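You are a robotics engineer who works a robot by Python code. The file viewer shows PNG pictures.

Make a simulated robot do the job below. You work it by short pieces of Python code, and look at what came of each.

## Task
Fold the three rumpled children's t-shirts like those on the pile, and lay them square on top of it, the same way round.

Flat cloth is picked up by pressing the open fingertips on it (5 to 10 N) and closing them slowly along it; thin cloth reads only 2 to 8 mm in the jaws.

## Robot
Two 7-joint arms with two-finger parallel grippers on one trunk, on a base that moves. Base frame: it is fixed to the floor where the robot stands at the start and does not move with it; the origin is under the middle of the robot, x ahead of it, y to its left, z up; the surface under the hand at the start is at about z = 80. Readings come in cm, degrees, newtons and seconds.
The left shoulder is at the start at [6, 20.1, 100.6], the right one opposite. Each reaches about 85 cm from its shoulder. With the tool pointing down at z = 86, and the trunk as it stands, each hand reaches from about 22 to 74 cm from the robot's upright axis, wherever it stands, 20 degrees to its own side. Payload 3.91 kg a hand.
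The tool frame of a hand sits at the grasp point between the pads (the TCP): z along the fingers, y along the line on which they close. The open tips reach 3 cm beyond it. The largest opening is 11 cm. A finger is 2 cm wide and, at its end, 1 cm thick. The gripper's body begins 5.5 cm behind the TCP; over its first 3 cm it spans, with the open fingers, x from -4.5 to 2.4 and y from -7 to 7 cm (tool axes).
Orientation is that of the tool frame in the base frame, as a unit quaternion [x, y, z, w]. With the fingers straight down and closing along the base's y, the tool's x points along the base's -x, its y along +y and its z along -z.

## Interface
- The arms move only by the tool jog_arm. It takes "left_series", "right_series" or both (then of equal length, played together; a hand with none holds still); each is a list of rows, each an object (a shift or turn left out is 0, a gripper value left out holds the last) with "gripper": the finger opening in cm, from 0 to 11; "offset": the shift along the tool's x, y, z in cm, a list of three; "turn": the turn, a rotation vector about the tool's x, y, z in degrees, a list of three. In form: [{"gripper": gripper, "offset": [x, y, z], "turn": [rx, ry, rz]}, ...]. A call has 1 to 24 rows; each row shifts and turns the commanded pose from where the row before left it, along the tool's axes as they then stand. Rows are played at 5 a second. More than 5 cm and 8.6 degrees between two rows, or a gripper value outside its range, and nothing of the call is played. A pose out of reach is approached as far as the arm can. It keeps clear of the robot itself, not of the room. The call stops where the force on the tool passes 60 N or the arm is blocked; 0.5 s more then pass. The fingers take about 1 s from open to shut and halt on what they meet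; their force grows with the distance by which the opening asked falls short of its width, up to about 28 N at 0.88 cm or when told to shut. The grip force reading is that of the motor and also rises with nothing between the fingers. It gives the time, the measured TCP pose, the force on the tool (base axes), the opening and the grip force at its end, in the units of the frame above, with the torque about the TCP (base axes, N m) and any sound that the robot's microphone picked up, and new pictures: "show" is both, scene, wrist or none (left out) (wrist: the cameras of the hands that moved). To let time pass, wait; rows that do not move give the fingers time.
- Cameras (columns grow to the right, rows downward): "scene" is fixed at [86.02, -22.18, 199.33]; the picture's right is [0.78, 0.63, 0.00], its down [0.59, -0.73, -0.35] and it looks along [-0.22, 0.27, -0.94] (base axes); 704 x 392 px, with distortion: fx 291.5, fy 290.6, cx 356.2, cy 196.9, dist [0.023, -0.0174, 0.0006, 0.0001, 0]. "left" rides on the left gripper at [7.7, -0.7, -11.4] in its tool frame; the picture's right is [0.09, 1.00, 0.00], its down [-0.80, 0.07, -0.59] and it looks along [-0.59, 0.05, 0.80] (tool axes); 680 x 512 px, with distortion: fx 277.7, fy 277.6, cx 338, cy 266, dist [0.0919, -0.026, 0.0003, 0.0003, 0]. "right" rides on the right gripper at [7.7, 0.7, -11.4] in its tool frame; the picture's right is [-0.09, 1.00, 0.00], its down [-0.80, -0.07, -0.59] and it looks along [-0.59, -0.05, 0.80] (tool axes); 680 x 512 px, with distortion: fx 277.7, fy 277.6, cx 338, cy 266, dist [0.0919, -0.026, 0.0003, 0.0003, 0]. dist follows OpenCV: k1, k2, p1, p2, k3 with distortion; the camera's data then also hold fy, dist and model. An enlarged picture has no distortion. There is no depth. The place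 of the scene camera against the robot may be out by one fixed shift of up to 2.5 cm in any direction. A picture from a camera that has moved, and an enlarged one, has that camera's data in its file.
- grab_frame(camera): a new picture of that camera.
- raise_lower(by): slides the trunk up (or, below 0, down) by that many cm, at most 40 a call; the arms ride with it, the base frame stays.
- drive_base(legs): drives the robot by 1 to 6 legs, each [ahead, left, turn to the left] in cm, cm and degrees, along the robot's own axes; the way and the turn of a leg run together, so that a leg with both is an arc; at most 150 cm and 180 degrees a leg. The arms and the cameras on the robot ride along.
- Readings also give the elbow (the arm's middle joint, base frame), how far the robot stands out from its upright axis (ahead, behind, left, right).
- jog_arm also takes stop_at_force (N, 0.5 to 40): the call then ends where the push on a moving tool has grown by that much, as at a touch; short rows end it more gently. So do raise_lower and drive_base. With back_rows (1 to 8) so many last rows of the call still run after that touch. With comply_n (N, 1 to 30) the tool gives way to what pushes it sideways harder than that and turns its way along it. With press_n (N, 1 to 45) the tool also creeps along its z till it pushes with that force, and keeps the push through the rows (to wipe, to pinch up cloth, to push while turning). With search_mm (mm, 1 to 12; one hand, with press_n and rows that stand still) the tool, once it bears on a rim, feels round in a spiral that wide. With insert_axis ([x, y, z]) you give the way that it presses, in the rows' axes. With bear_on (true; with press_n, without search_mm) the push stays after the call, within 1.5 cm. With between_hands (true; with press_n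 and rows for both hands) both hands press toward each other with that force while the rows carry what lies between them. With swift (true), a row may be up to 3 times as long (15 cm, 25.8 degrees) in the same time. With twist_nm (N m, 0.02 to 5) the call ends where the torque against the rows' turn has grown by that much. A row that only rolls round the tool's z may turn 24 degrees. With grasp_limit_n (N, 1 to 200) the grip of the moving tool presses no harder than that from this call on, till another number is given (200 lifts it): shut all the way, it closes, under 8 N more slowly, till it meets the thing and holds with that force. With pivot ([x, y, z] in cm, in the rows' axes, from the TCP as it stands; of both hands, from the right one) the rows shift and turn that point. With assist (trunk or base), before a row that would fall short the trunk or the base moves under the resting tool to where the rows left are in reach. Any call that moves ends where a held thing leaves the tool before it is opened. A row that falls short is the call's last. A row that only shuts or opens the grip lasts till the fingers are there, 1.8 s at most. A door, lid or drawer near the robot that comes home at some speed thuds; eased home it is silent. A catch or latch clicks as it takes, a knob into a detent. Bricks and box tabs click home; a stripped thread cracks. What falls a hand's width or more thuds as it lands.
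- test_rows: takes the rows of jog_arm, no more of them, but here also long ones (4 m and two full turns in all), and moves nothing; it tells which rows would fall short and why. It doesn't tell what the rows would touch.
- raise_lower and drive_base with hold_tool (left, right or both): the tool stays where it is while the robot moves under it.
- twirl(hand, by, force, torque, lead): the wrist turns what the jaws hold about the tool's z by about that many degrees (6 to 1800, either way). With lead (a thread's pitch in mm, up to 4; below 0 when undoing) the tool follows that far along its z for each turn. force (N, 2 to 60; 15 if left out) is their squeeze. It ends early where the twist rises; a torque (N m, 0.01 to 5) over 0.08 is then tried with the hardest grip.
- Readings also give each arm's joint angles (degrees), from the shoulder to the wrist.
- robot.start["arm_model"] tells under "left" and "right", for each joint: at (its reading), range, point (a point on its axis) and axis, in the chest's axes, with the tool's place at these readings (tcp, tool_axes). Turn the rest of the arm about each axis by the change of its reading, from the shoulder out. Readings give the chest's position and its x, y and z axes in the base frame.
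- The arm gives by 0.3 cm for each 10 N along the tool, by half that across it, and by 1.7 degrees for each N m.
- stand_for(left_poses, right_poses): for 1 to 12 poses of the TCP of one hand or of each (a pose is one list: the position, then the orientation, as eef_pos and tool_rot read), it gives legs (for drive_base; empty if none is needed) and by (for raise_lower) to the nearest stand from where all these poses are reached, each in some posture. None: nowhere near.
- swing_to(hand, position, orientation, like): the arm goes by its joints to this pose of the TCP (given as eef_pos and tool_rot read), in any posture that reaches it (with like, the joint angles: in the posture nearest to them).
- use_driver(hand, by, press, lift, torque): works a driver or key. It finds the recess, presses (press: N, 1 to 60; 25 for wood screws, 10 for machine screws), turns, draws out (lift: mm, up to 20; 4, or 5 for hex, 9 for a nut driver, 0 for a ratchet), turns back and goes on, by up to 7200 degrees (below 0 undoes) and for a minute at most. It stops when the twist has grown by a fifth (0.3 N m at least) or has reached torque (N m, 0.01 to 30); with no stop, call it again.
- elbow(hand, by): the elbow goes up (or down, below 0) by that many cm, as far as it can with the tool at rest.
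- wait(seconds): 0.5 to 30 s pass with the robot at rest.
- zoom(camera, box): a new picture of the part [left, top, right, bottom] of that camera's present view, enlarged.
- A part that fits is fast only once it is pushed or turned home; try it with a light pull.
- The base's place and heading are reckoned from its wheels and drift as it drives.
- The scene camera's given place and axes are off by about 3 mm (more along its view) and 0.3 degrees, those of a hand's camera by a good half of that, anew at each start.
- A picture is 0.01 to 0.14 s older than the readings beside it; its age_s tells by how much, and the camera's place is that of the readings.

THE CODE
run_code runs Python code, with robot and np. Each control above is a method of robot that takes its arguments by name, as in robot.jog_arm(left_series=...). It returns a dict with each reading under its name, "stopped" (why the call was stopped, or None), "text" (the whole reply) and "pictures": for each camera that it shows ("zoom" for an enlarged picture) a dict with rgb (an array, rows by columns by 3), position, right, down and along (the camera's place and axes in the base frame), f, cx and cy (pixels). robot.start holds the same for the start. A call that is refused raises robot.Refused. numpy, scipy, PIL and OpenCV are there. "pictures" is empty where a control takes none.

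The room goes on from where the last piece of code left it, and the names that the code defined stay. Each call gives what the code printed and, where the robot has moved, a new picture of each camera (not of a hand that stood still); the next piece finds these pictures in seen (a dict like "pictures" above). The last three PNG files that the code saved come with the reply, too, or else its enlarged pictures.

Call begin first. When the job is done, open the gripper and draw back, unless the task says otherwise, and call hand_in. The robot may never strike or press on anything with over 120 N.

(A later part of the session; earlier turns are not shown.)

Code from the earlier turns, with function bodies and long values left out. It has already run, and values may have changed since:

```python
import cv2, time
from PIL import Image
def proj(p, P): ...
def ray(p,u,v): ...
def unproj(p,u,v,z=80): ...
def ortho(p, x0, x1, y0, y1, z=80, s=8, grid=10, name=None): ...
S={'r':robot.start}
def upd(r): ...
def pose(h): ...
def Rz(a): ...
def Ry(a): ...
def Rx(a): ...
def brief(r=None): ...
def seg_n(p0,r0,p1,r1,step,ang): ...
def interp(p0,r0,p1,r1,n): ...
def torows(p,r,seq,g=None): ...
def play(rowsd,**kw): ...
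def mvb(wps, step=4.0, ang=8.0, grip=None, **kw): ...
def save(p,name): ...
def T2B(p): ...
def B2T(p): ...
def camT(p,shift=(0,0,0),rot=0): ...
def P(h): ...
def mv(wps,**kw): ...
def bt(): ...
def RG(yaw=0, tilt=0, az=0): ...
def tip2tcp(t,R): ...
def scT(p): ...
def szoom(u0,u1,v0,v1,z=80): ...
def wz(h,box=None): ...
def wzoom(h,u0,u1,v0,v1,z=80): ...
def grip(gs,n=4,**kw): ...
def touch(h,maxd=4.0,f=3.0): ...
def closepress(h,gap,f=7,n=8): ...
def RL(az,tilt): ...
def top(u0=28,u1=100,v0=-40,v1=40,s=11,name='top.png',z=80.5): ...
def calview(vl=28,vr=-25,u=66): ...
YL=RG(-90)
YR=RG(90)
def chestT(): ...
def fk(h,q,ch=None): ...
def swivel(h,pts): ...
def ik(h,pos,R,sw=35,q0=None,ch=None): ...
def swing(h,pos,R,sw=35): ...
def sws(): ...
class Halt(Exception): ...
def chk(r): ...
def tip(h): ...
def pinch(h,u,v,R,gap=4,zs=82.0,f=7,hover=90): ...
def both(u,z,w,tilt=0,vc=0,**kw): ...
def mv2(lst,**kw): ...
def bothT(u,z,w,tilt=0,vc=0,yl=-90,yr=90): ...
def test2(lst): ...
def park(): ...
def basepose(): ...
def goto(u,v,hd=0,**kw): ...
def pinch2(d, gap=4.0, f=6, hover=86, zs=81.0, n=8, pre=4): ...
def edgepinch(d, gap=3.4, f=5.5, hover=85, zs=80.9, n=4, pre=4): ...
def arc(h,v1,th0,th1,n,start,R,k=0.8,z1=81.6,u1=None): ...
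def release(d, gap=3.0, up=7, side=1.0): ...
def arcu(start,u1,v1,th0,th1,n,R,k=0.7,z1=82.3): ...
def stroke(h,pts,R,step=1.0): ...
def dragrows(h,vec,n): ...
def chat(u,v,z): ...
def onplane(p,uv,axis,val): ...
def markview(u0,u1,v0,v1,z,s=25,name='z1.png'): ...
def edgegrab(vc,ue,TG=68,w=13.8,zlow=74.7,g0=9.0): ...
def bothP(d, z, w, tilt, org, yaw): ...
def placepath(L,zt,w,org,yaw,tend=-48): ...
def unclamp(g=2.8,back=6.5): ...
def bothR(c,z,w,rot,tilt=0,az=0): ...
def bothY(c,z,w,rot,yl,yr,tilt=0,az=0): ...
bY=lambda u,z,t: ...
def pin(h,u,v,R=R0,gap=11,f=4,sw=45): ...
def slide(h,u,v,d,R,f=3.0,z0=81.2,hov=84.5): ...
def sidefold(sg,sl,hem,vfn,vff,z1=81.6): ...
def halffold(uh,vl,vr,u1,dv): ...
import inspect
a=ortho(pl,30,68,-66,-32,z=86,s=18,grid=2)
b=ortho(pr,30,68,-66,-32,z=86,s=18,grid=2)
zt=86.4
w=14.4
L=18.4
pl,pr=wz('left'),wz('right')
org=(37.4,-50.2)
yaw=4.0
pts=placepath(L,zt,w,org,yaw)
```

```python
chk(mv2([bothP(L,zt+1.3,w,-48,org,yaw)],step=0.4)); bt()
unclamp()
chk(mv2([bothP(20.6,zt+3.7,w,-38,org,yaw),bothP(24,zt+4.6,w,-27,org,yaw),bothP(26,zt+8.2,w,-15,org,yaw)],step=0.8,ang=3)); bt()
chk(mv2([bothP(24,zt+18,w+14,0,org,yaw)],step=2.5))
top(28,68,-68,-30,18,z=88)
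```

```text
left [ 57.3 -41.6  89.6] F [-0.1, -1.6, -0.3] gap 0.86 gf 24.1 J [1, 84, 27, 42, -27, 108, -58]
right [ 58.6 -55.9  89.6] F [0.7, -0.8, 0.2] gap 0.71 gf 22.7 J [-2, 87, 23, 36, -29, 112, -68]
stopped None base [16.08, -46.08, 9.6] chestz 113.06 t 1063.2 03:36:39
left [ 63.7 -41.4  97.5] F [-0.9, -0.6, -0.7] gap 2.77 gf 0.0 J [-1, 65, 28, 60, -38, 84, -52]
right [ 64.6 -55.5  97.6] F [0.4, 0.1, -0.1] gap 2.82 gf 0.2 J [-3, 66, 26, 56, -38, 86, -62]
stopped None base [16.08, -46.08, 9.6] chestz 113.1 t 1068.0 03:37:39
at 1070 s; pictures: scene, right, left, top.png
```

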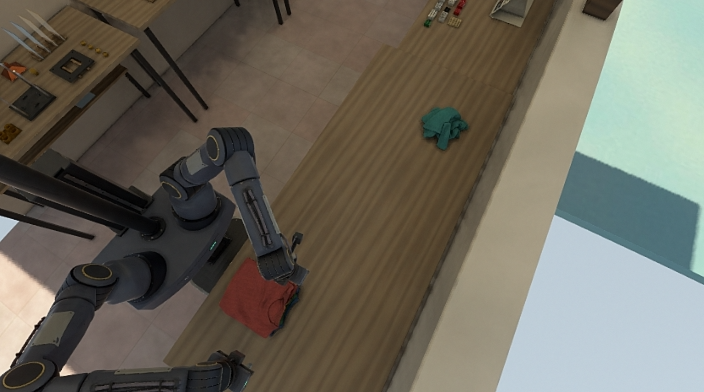

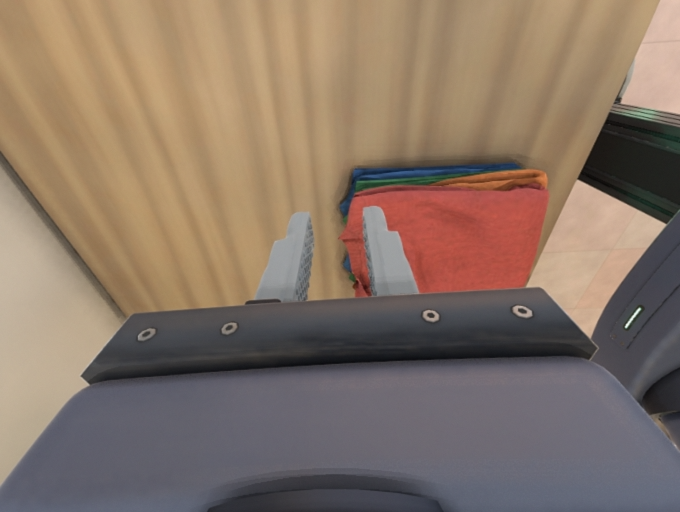

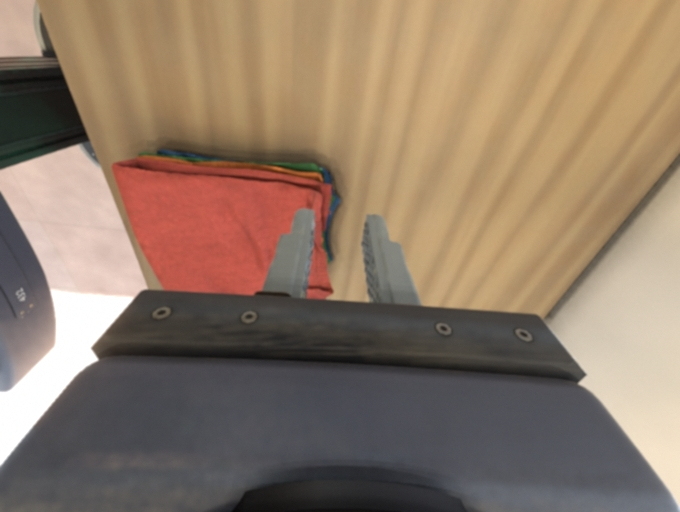

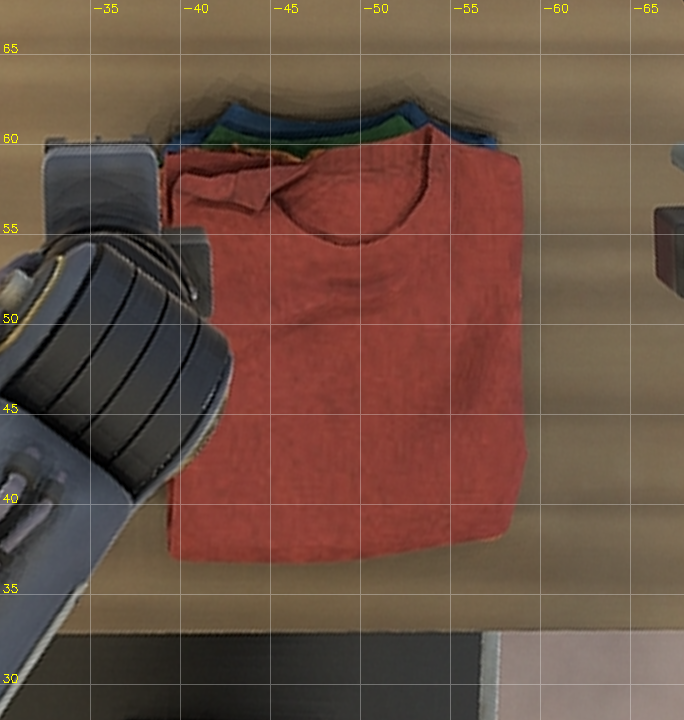

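```python
R=RG(-90,0)
chk(mv({'left':[(tip2tcp([57,-41,97],R),R)],'right':[(np.array([55,-70,105.]),YR)]},grip=8,step=2.5))
p=wz('left'); save(p,'z1.png')
ortho(p,48,66,-56,-34,z=88.5,s=32,grid=2,name='z2.png'); bt()
```

```text
left [ 56.9 -40.6 100. ] F [-1.0, 0.2, 0.1] gap 7.93 gf 0.0 J [1, 47, 30, 92, -45, 63, -41]
right [ 54.9 -70.  105.1] F [-0.1, 0.2, -0.2] gap 8.01 gf 0.2 J [16, 29, 27, 98, -37, 64, -63]
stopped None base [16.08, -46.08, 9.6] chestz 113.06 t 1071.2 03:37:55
at 1071 s; pictures: scene, right, left, z1.png, z2.png
```

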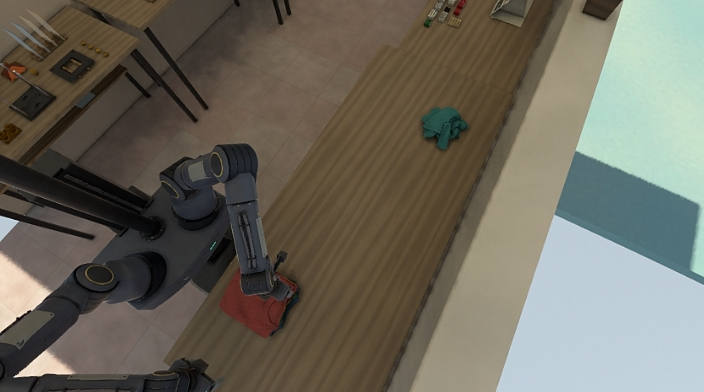

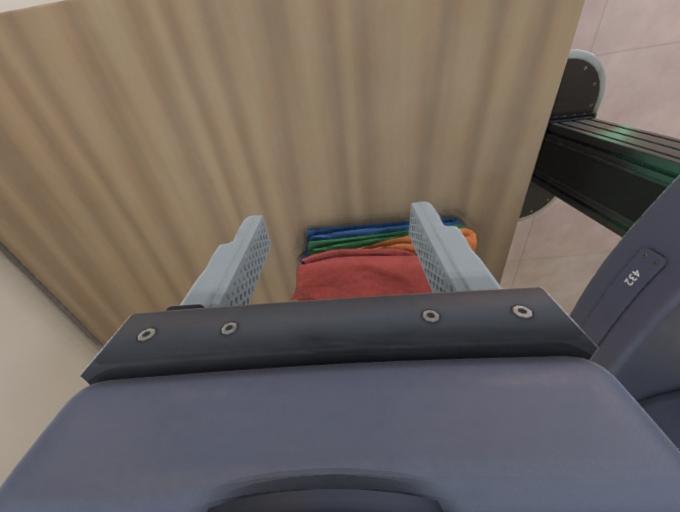

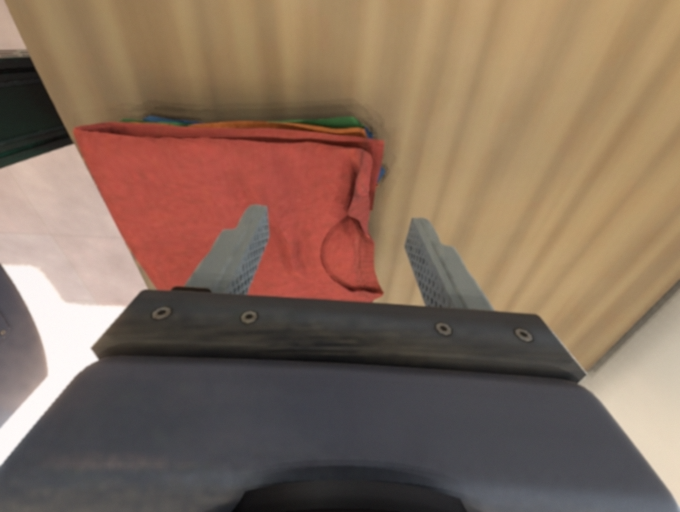

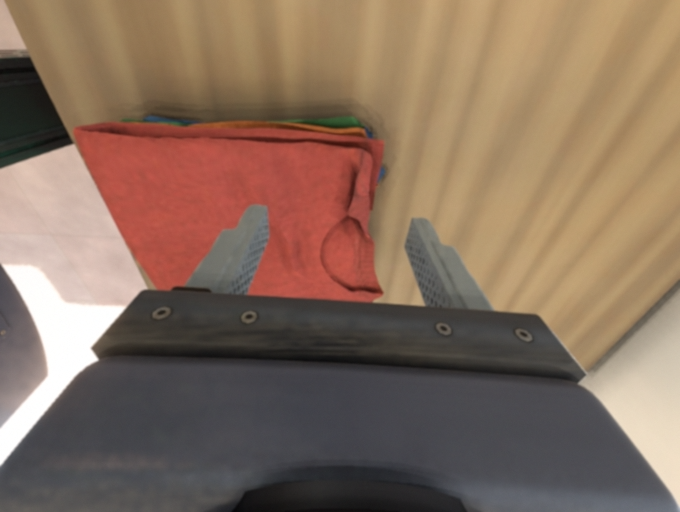

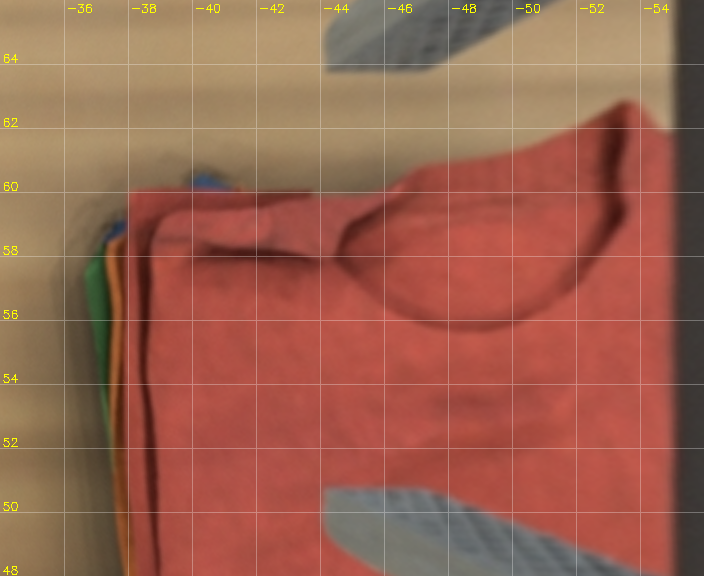

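```python
p1=p
R=RG(-90,0)
chk(mv({'left':[(tip2tcp([64,-45,97],R),R)]},step=2.5))
p2=wz('left')
ims=[]
for z in (87,88,89):
    a=ortho(p1,50,64,-55,-36,z=z,s=22,grid=0); b=ortho(p2,50,64,-55,-36,z=z,s=22,grid=0)
    ims.append(np.vstack([a,b]))
Image.fromarray(np.hstack(ims)).save('z1.png')
def hgt(p1,p2,box,zs):
    out=[]
    for z in zs:
        a=cv2.cvtColor(ortho(p1,*box,z=z,s=15,grid=0),cv2.COLOR_RGB2GRAY).astype(np.float32); b=cv2.cvtColor(ortho(p2,*box,z=z,s=15,grid=0),cv2.COLOR_RGB2GRAY).astype(np.float32)
        a=a-cv2.GaussianBlur(a,(0,0),10); b=b-cv2.GaussianBlur(b,(0,0),10)
        out.append((a*b).sum()/np.sqrt((a*a).sum()*(b*b).sum()))
    i=int(np.argmax(out)); return round(float(zs[i]),2),round(float(out[i]),2)
zs=np.arange(85,92,0.1)
print(hgt(p1,p2,(54.5,57,-52,-46),zs),hgt(p1,p2,(56.5,59.5,-43.5,-39.5),zs),hgt(p1,p2,(52,57,-39.5,-38),zs))
```

```text
(88.4, 0.64) (89.7, 0.85) (88.2, 0.82)
at 1072 s; pictures: scene, left, z1.png
```

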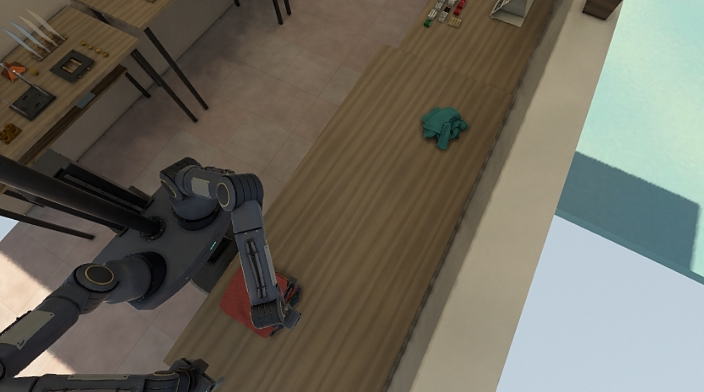

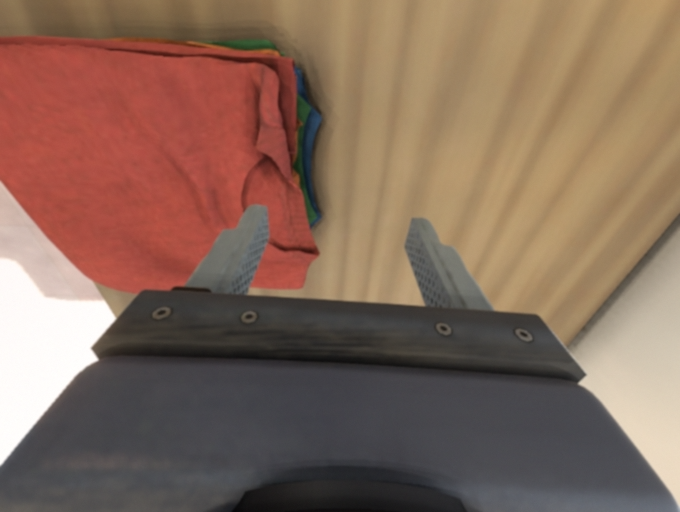

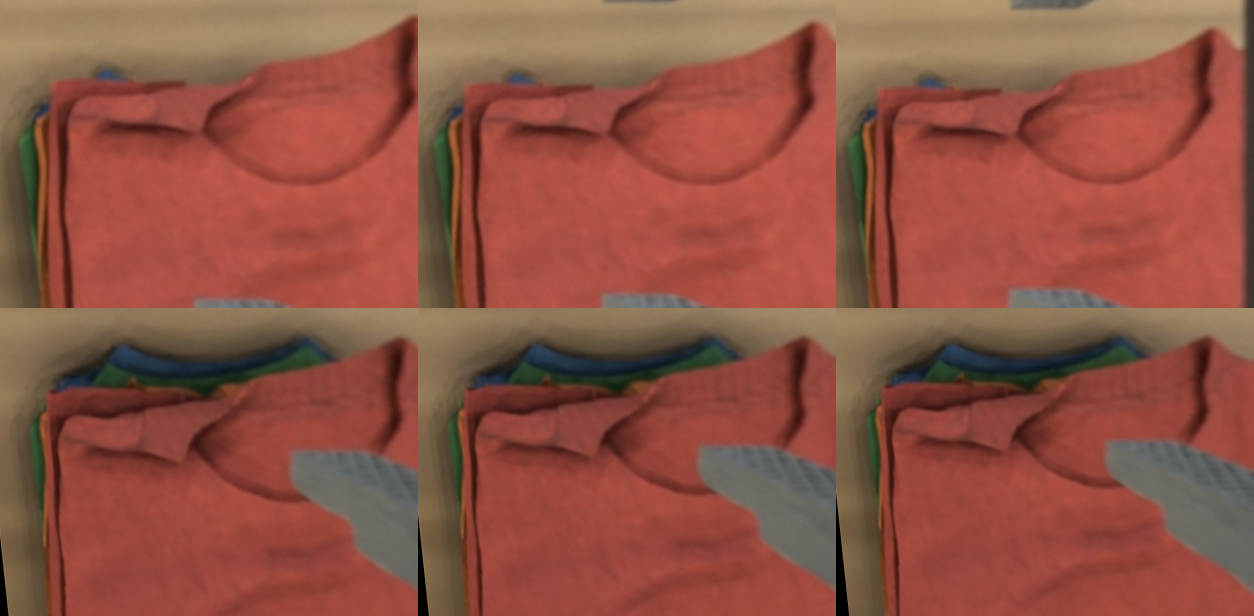

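```python
R=RG(-90,-10)
chk(mv({'left':[(tip2tcp([54.5,-42,93],R),R)]},grip=0,step=2))
stroke('left',[(54.5,-42,89.4),(57.5,-42,89.2),(60.5,-42,88.7),(62.5,-42,88.2),(65,-42,88.2),(66,-42,94)],R,0.7)
R=YL
chk(mv({'left':[(tip2tcp([62,-44,98],R),R)]},grip=8,step=2))
p=wz('left'); ortho(p,34,66,-62,-34,z=88.5,s=22,grid=2,name='z2.png'); bt()
```

```text
left [ 62.  -43.9 101. ] F [-0.5, -0.3, 0.8] gap 7.94 gf 0.0 J [-4, 54, 28, 76, -44, 70, -45]
right [ 55.  -70.  105.1] F [-0.1, 0.6, 0.5] gap 8.01 gf 0.1 J [16, 29, 27, 98, -37, 64, -63]
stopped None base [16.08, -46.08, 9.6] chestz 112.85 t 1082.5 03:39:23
at 1082 s; pictures: scene, left, z2.png
```

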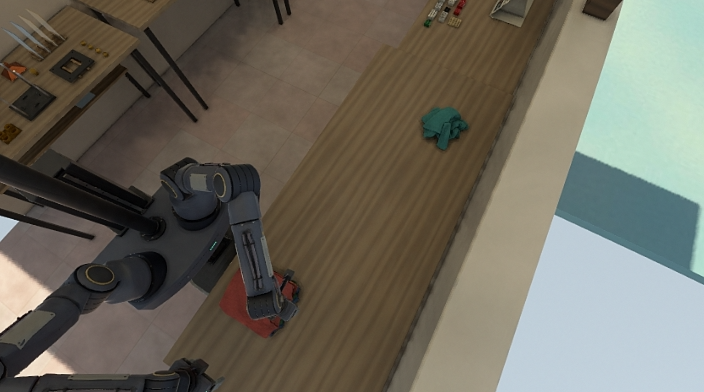

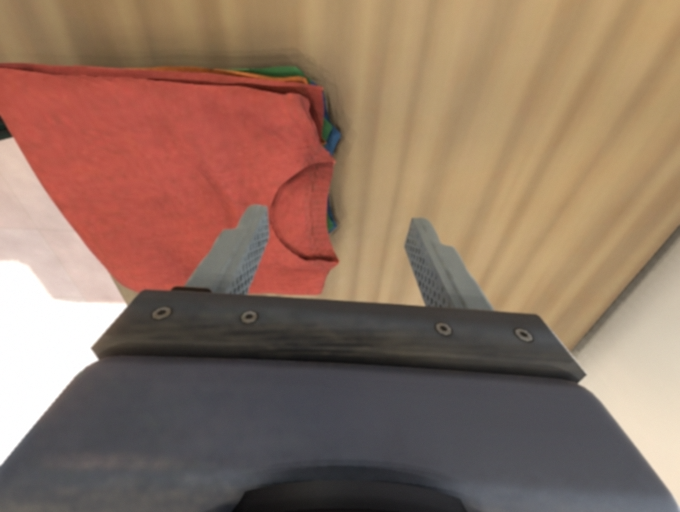

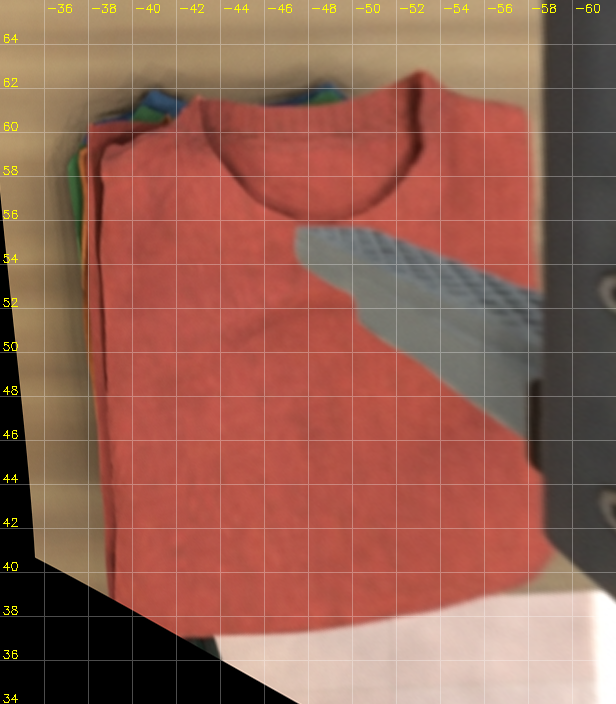

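```python
chk(mv({'left':[(np.array([48,-26,112.]),YL)],'right':[(np.array([48,-70,112.]),YR)]},step=3))
goto(4,20)
top(28,68,-68,-30,16,z=87,name='z1.png')
top(58,98,36,76,18,z=82,name='z2.png')
```

```text
base [ 3.99 19.93  0.1 ]
at 1088 s; pictures: scene, right, left, z1.png, z2.png
```

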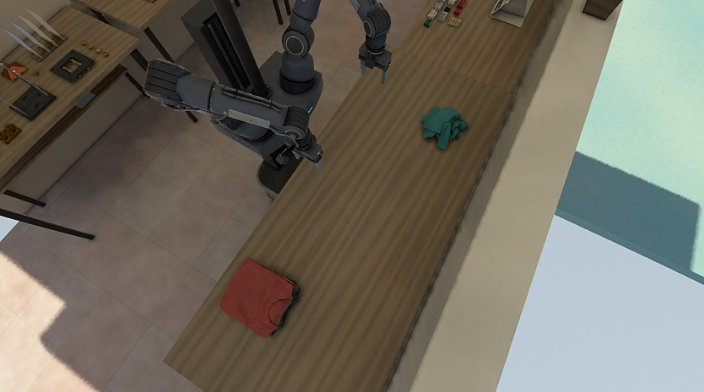

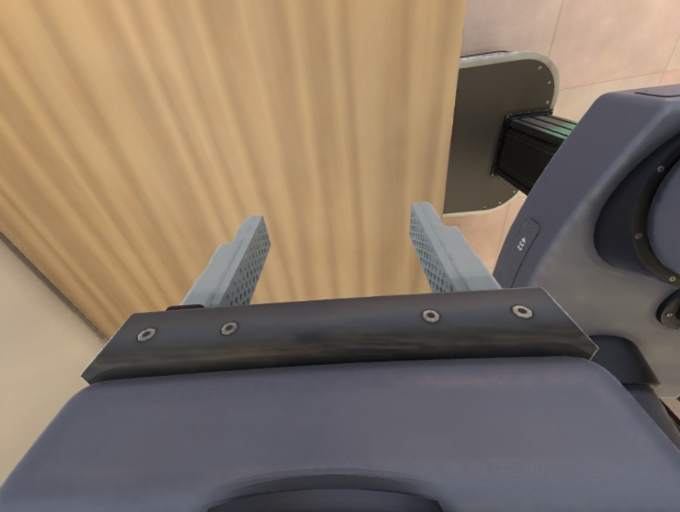

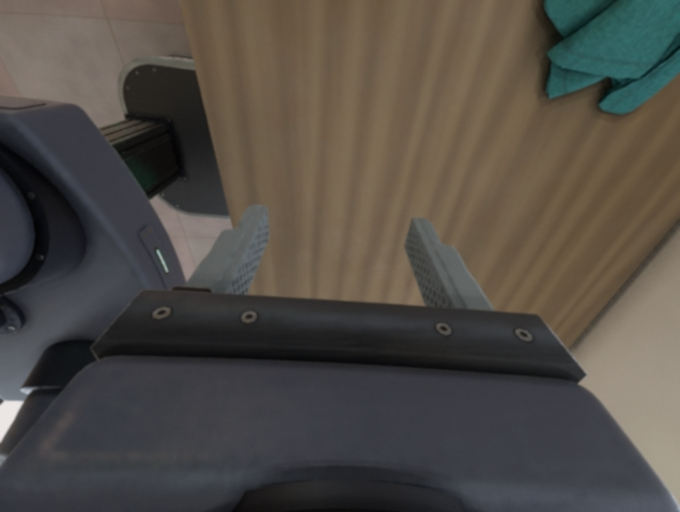

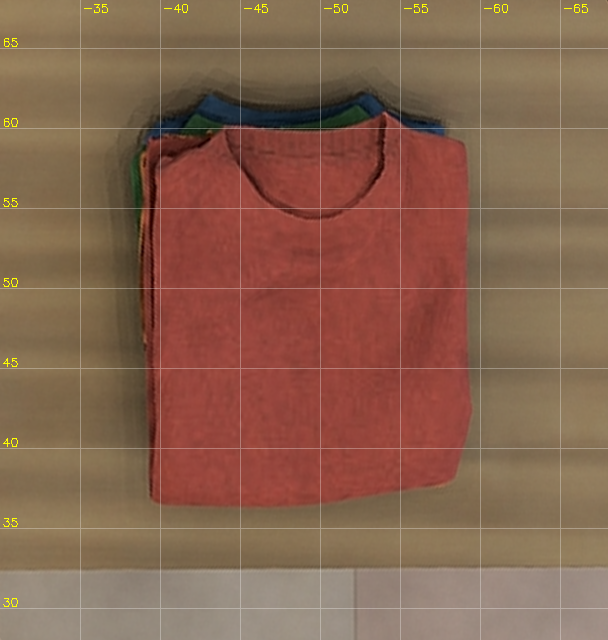

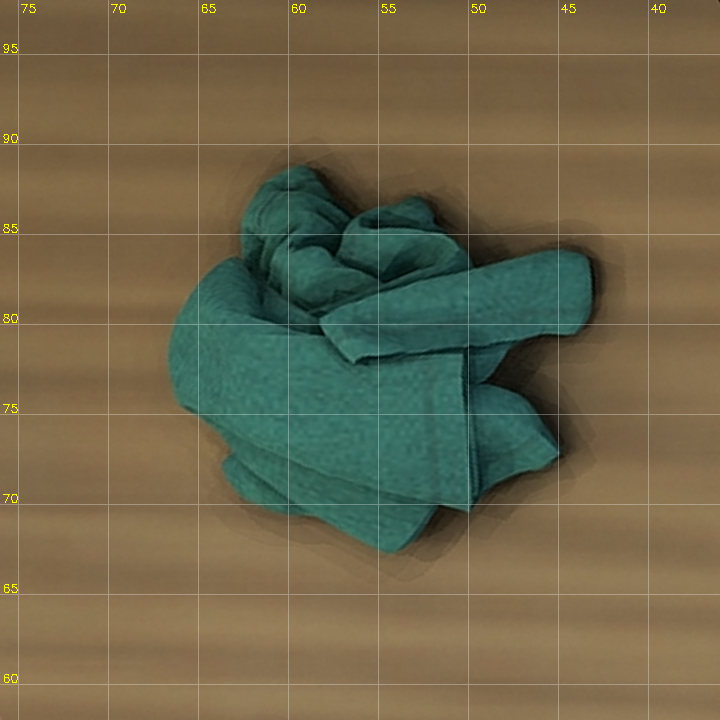

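```python
goto(12,52)
swing('left',np.array([70,64,103.]),YL,35)
swing('right',np.array([72,42,103.]),YR,35)
grip({'left':11,'right':11},3)
pl,pr=wz('left'),wz('right')
a=ortho(pl,62,92,40,70,z=83,s=22,grid=2); b=ortho(pr,62,92,40,70,z=83,s=22,grid=2)
Image.fromarray(np.hstack([a,b])).save('z1.png'); bt()
```

```text
base [12.12 51.86  0.8 ]
left [ 70.  64. 103.] F [0.3, -0.1, -0.5] gap 10.96 gf 0.0 J [-4, 51, 18, 68, -35, 72, -61]
right [ 72.   41.9 103.1] F [-0.7, -0.1, -0.1] gap 10.99 gf 0.1 J [-4, 54, 19, 63, -36, 74, -61]
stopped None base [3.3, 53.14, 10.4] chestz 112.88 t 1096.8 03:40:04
at 1097 s; pictures: scene, right, left, z1.png
```

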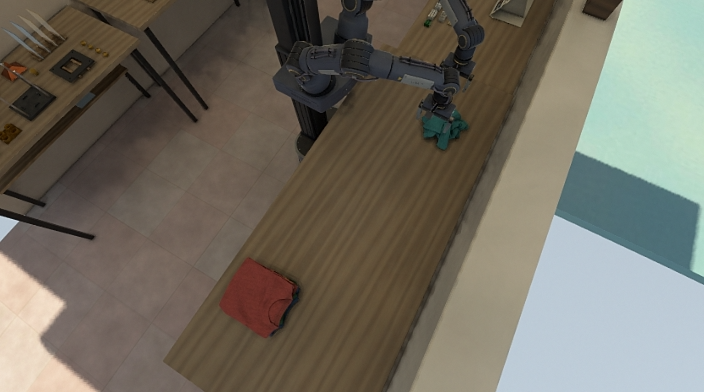

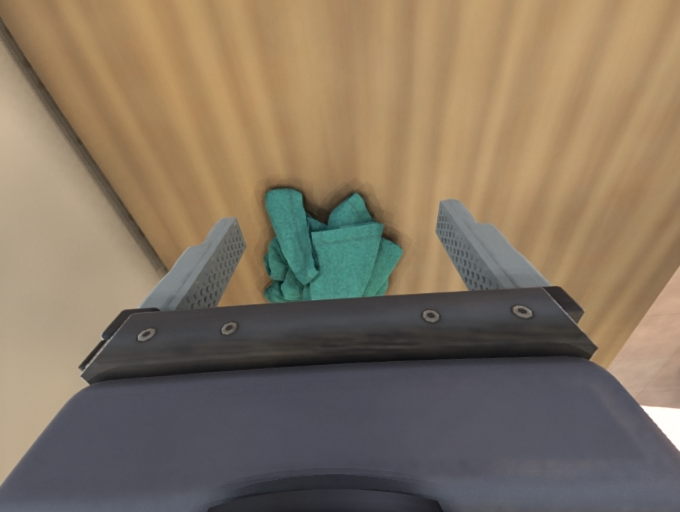

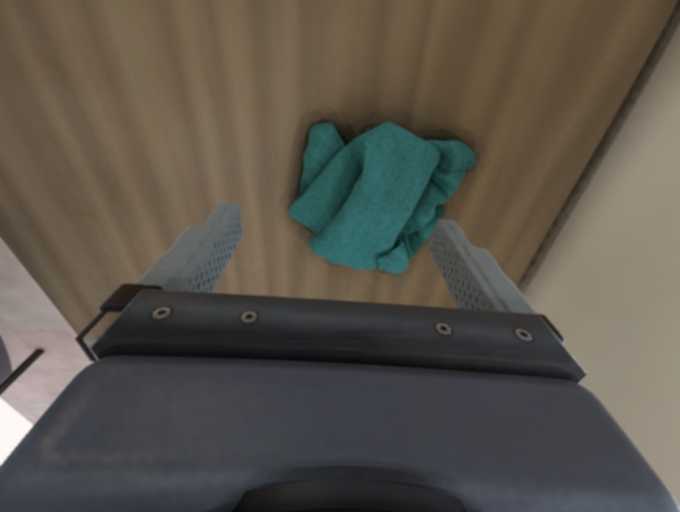

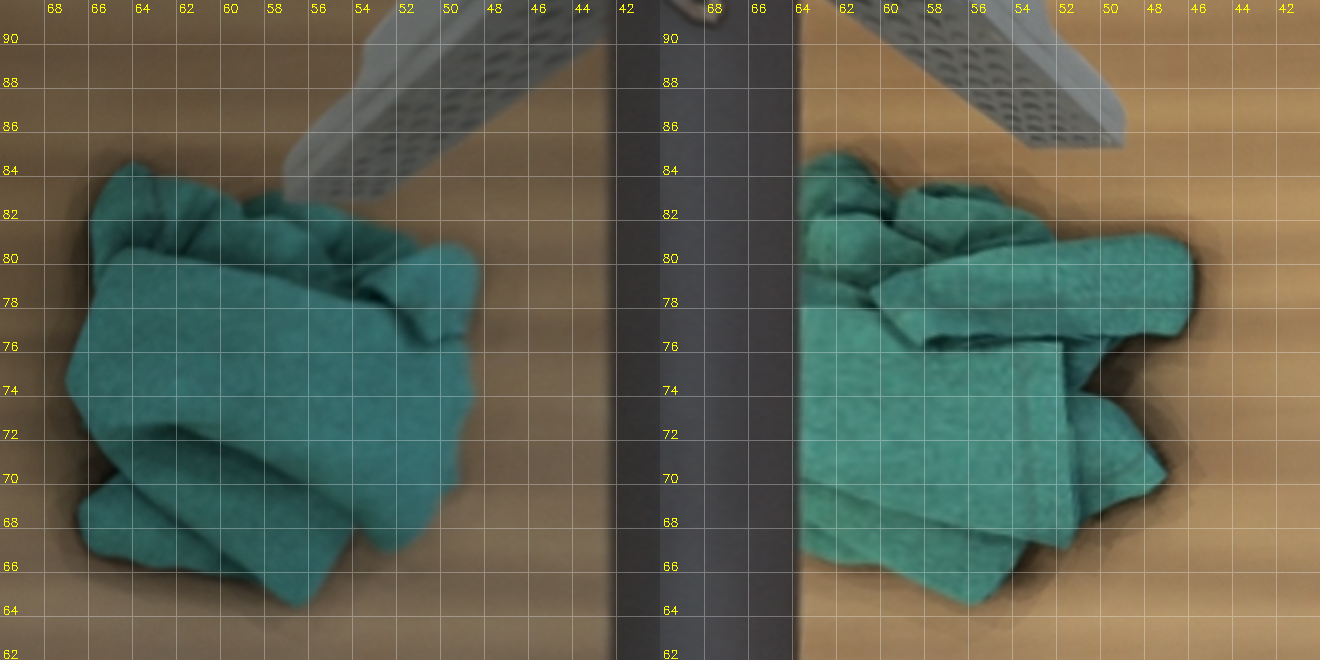

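```python
p0=pr
R=RG(90,0)
chk(mv({'right':[(np.array([69,47,95.]),R)],'left':[(np.array([60,72,106.]),YL)]},step=3))
p=wz('right'); save(p,'z1.png')
ortho(p,62,84,42,64,z=83,s=32,grid=2,name='z2.png')
zs=np.arange(80,90,0.1)
print(hgt(p0,p,(66.5,70,50.5,54),zs),hgt(p0,p,(69,72.5,46,50),zs),hgt(p0,p,(72,76,50.5,54.5),zs))
```

```text
(85.7, 0.71) (82.8, 0.94) (87.1, 0.78)
at 1098 s; pictures: scene, right, left, z1.png, z2.png
```

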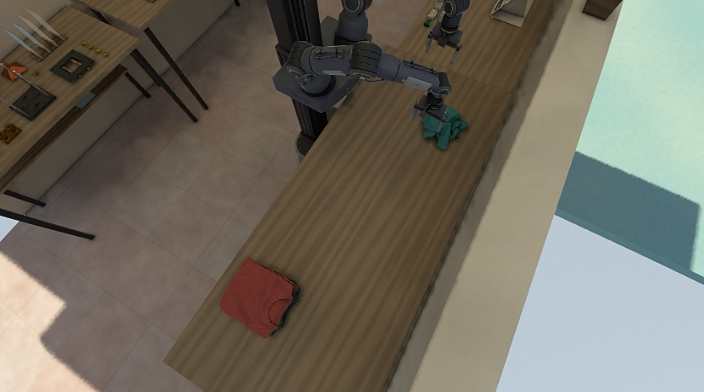

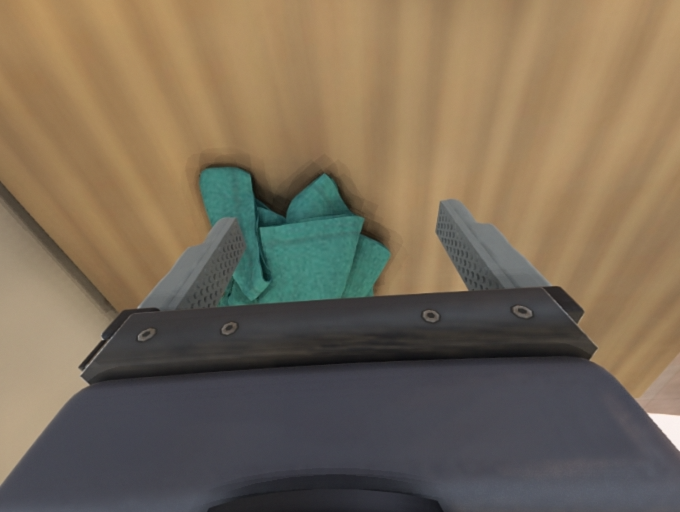

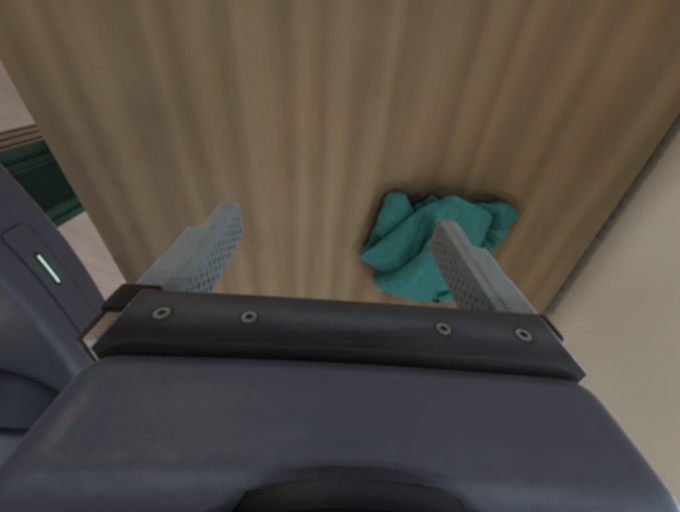

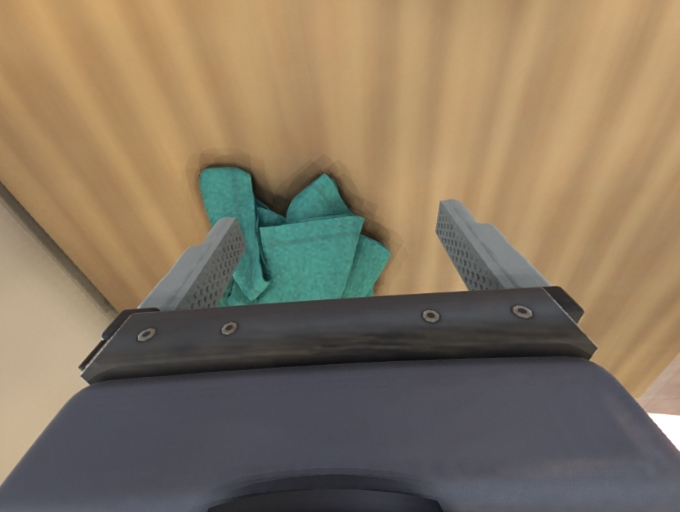

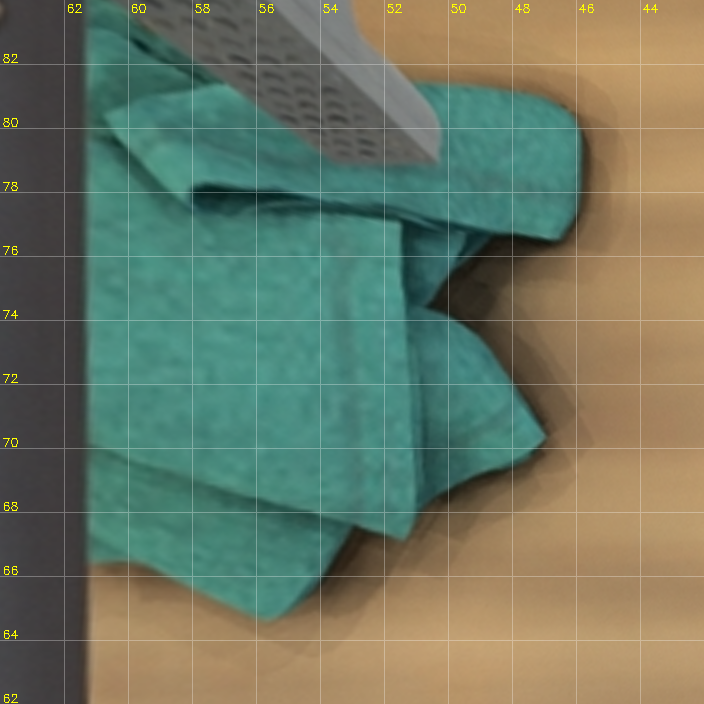

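```python
p1=p
def ray(p,px):
    a=unproj(p,px,80) if True else None
    b=unproj(p,px,90)
    return np.array(a,float),np.array(b,float)
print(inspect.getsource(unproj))
R=RG(90,55,60)
print(R.apply([0,0,1]),R.apply([0,1,0]),R.apply([1,0,0]))
R=RG(0,0)
Rv=RL(60,45); print(Rv.apply([0,0,1]),Rv.apply([0,1,0]),Rv.apply([1,0,0]))
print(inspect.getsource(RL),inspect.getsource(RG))
```

```text
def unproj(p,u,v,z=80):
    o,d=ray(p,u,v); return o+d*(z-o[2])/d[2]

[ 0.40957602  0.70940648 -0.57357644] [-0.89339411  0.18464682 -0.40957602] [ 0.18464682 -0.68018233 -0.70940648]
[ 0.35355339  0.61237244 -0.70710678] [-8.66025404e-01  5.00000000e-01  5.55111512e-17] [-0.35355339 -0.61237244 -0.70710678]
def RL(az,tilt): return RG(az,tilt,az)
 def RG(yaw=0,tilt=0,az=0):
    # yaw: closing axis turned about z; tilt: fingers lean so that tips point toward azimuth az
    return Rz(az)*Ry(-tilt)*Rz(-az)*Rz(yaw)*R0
at 1098 s; pictures: none, as the robot has not moved
```

```python
def ray(p,u,v):
    K=np.array([[p['f'],0,p['cx']],[0,p.get('fy',p['f']),p['cy']],[0,0,1.]])
    d=p.get('dist'); d=np.zeros(5) if d is None else np.array(d,float)
    x,y=cv2.undistortPoints(np.array([[[u,v]]],float),K,d)[0,0]
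    r=np.array(p['right'])*x+np.array(p['down'])*y+np.array(p['along'])
    return np.array(p['position'],float),r/np.linalg.norm(r)
def tri(obs):
    A=np.zeros((3,3)); b=np.zeros(3)
    for p,u,v in obs:
        o,d=ray(p,u,v); M=np.eye(3)-np.outer(d,d); A+=M; b+=M@o
    x=np.linalg.solve(A,b)
    return np.round(x,2),[np.round(proj(p,x)-[u,v],1) for p,u,v in obs]
print(tri([(p0,382.5,224),(p1,363,217)]))
Rv=RL(60,40)
t=np.array([62,45,88.])
swing('right',tip2tcp(t,Rv),Rv,45)
p2=wz('right'); save(p2,'z1.png'); bt()
save(wz('right',[200,60,520,300]),'z2.png')
```

```text
(array([67.27, 51.  , 83.64]), [array([ 0.2, -0.5]), array([-0.2,  0.7])])
left [ 59.7  72.1 106.2] F [0.7, 0.1, -0.1] gap 10.96 gf 0.1 J [6, 30, 19, 94, -32, 65, -64]
right [61.  43.2 90.3] F [0.6, 0.9, 0.0] gap 10.99 gf 0.0 J [29, 53, 30, 111, -54, 6, -22]
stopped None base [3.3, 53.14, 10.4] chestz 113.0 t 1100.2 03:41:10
at 1100 s; pictures: scene, right, z1.png, z2.png
```

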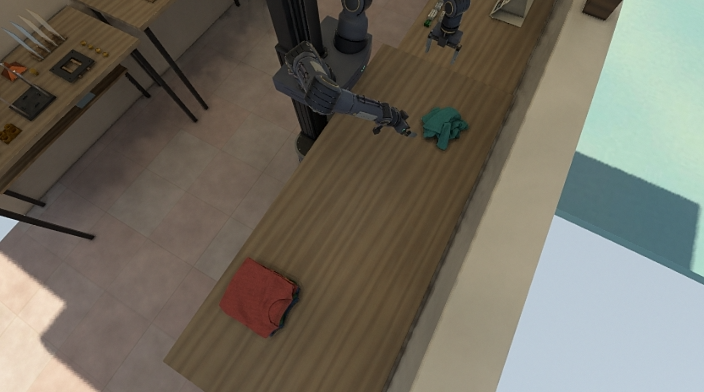

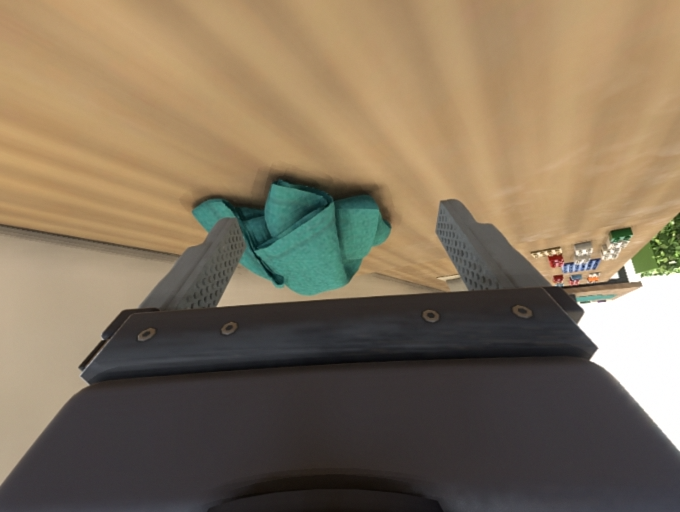

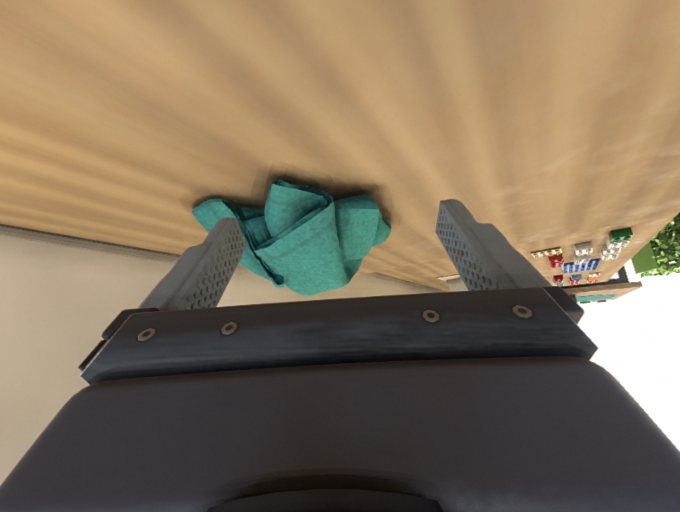

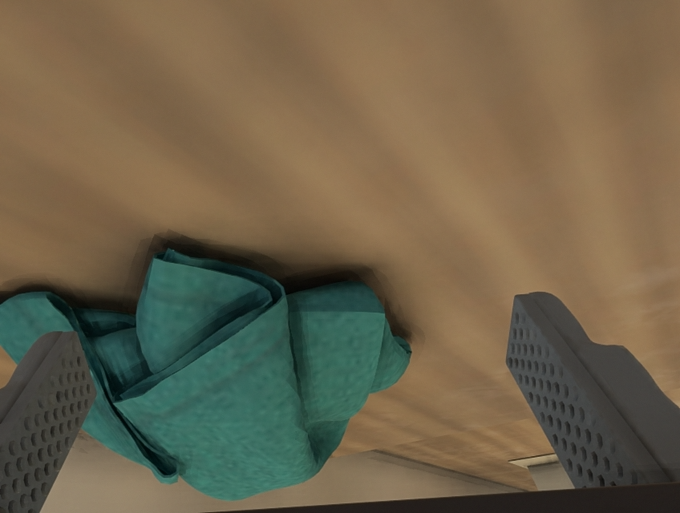

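```python
chk(mv({'right':[(np.array([58,36,100.]),YR)]},step=3))
R=RG(-90,15)
swing('left',tip2tcp([78,58,96],R),R,35)
q1=wz('left'); q1z=wz('left',[180,20,500,260]); save(q1z,'z1.png')
R=RG(-90,15)
chk(mv({'left':[(tip2tcp([78,51,96],R),R)]},step=3))
q2=wz('left'); q2z=wz('left',[180,0,500,240]); save(q2z,'z2.png'); bt()
```

```text
left [77.1 51.1 98.9] F [-0.2, 0.0, -0.3] gap 10.96 gf 0.0 J [-16, 68, 16, 52, -45, 61, -49]
right [58.1 36.2 99.9] F [-0.5, 0.6, 0.1] gap 10.99 gf 0.2 J [22, 40, 42, 103, -52, 63, -44]
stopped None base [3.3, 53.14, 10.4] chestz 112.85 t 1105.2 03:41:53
at 1105 s; pictures: scene, right, left, z1.png, z2.png
```

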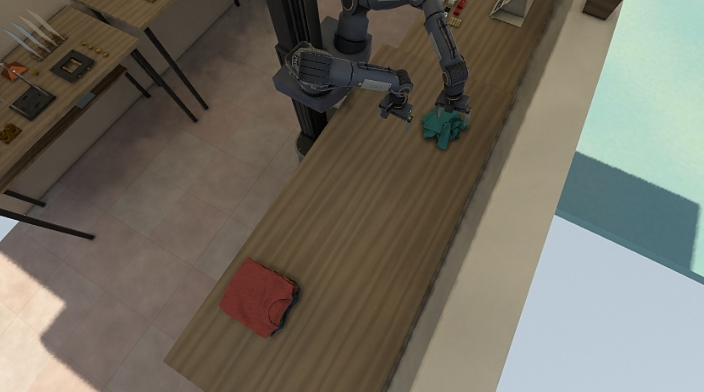

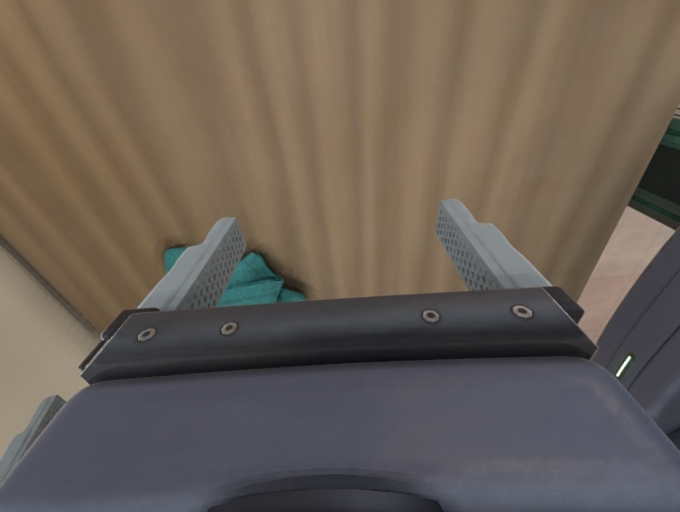

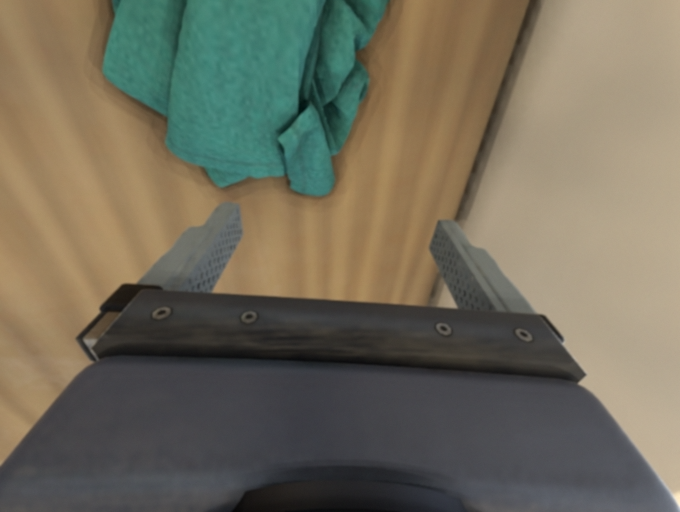

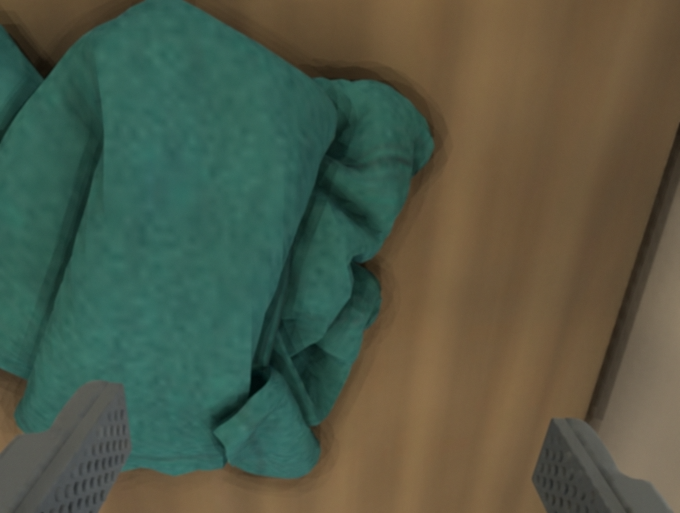

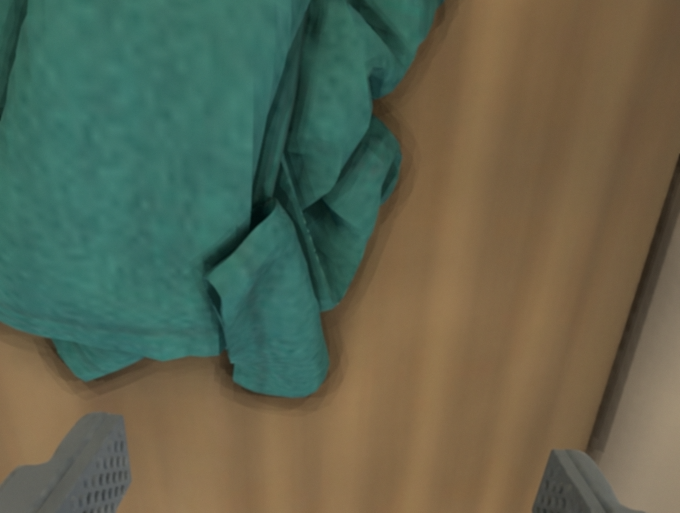

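```python
print('lip',tri([(q1z,214,431),(q2z,207,277),(p0,319,274),(p1,270,287)]))
print('tip',tri([(q1z,272,370),(q2z,277,202),(p0,305,286),(p1,254,301)]))
print('C',tri([(p0,358,193),(p1,326,174),(p2,273,184),(q2z,85,380)]))
print('A',tri([(p0,382.5,224),(p1,363,217),(p2,333,200)]))
a=ortho(q2z,70,86,46,64,z=88,s=34,grid=2); b=ortho(p1,70,86,46,64,z=88,s=34,grid=2)
Image.fromarray(np.hstack([a,b])).save('z1.png')
```

```text
lip (array([75.34, 54.13, 88.8 ]), [array([-0.2,  3.7]), array([ 4.2, -4.4]), array([ 0.1, -0.5]), array([1.5, 0.2])])
tip (array([77.55, 56.31, 88.1 ]), [array([-3. ,  3.1]), array([ 0.1, -5.6]), array([-1.1, -1. ]), array([0.2, 1. ])])
C (array([70.2 , 47.67, 81.2 ]), [array([-1.3, -0.9]), array([1.3, 0.3]), array([1.2, 0.7]), array([0.1, 0.3])])
A (array([67.08, 51.92, 81.96]), [array([-0.1, -0.4]), array([0.9, 1.2]), array([-1. , -0.3])])
at 1105 s; pictures: z1.png
```

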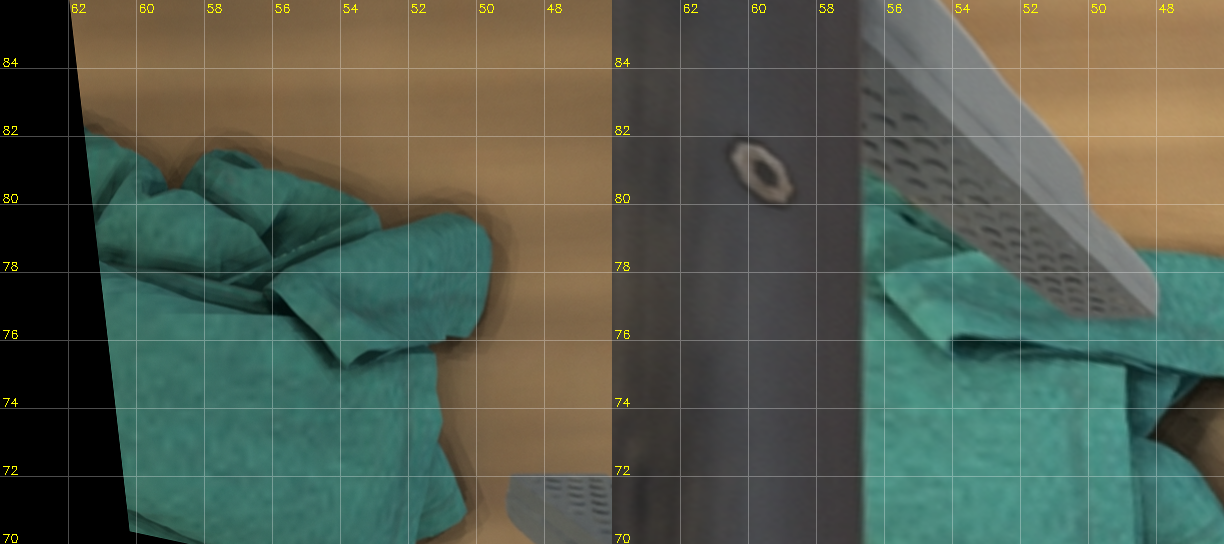

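```python
R=RG(-90,0)
chk(mv({'left':[(tip2tcp([76.5,54.0,94],R),R)]},grip=5.0,step=2))
chk(mv({'left':[(tip2tcp([76.5,54.0,87.0],R),R)]},step=1.2))
save(wz('left'),'z1.png')
play({'left':[{'gripper':float(g)} for g in (4,3,2,1,0,0,0)]}); bt()
chk(mv({'left':[(tip2tcp([77.5,56,93],R),R),(tip2tcp([77.5,61,97],R),R)]},step=1.5)); bt()
top(58,98,36,76,18,z=82,name='z2.png')
```

```text
left [76.3 54.  89.9] F [-0.5, -0.7, -0.1] gap 0.37 gf 27.8 J [-11, 81, 18, 38, -39, 72, -61]
right [58.1 36.1 99.9] F [-0.8, -0.3, -0.4] gap 10.99 gf 0.2 J [22, 40, 42, 103, -52, 63, -44]
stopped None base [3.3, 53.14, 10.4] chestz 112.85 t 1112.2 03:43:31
left [ 77.6  61.1 100. ] F [-0.5, -0.1, -0.4] gap 0.37 gf 28.5 J [-8, 70, 18, 38, -37, 81, -67]
right [58.1 36.2 99.9] F [-0.2, 0.3, 0.6] gap 10.99 gf 0.0 J [22, 40, 42, 103, -52, 63, -44]
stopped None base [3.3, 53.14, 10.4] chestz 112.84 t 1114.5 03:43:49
at 1115 s; pictures: scene, left, z1.png, z2.png
```

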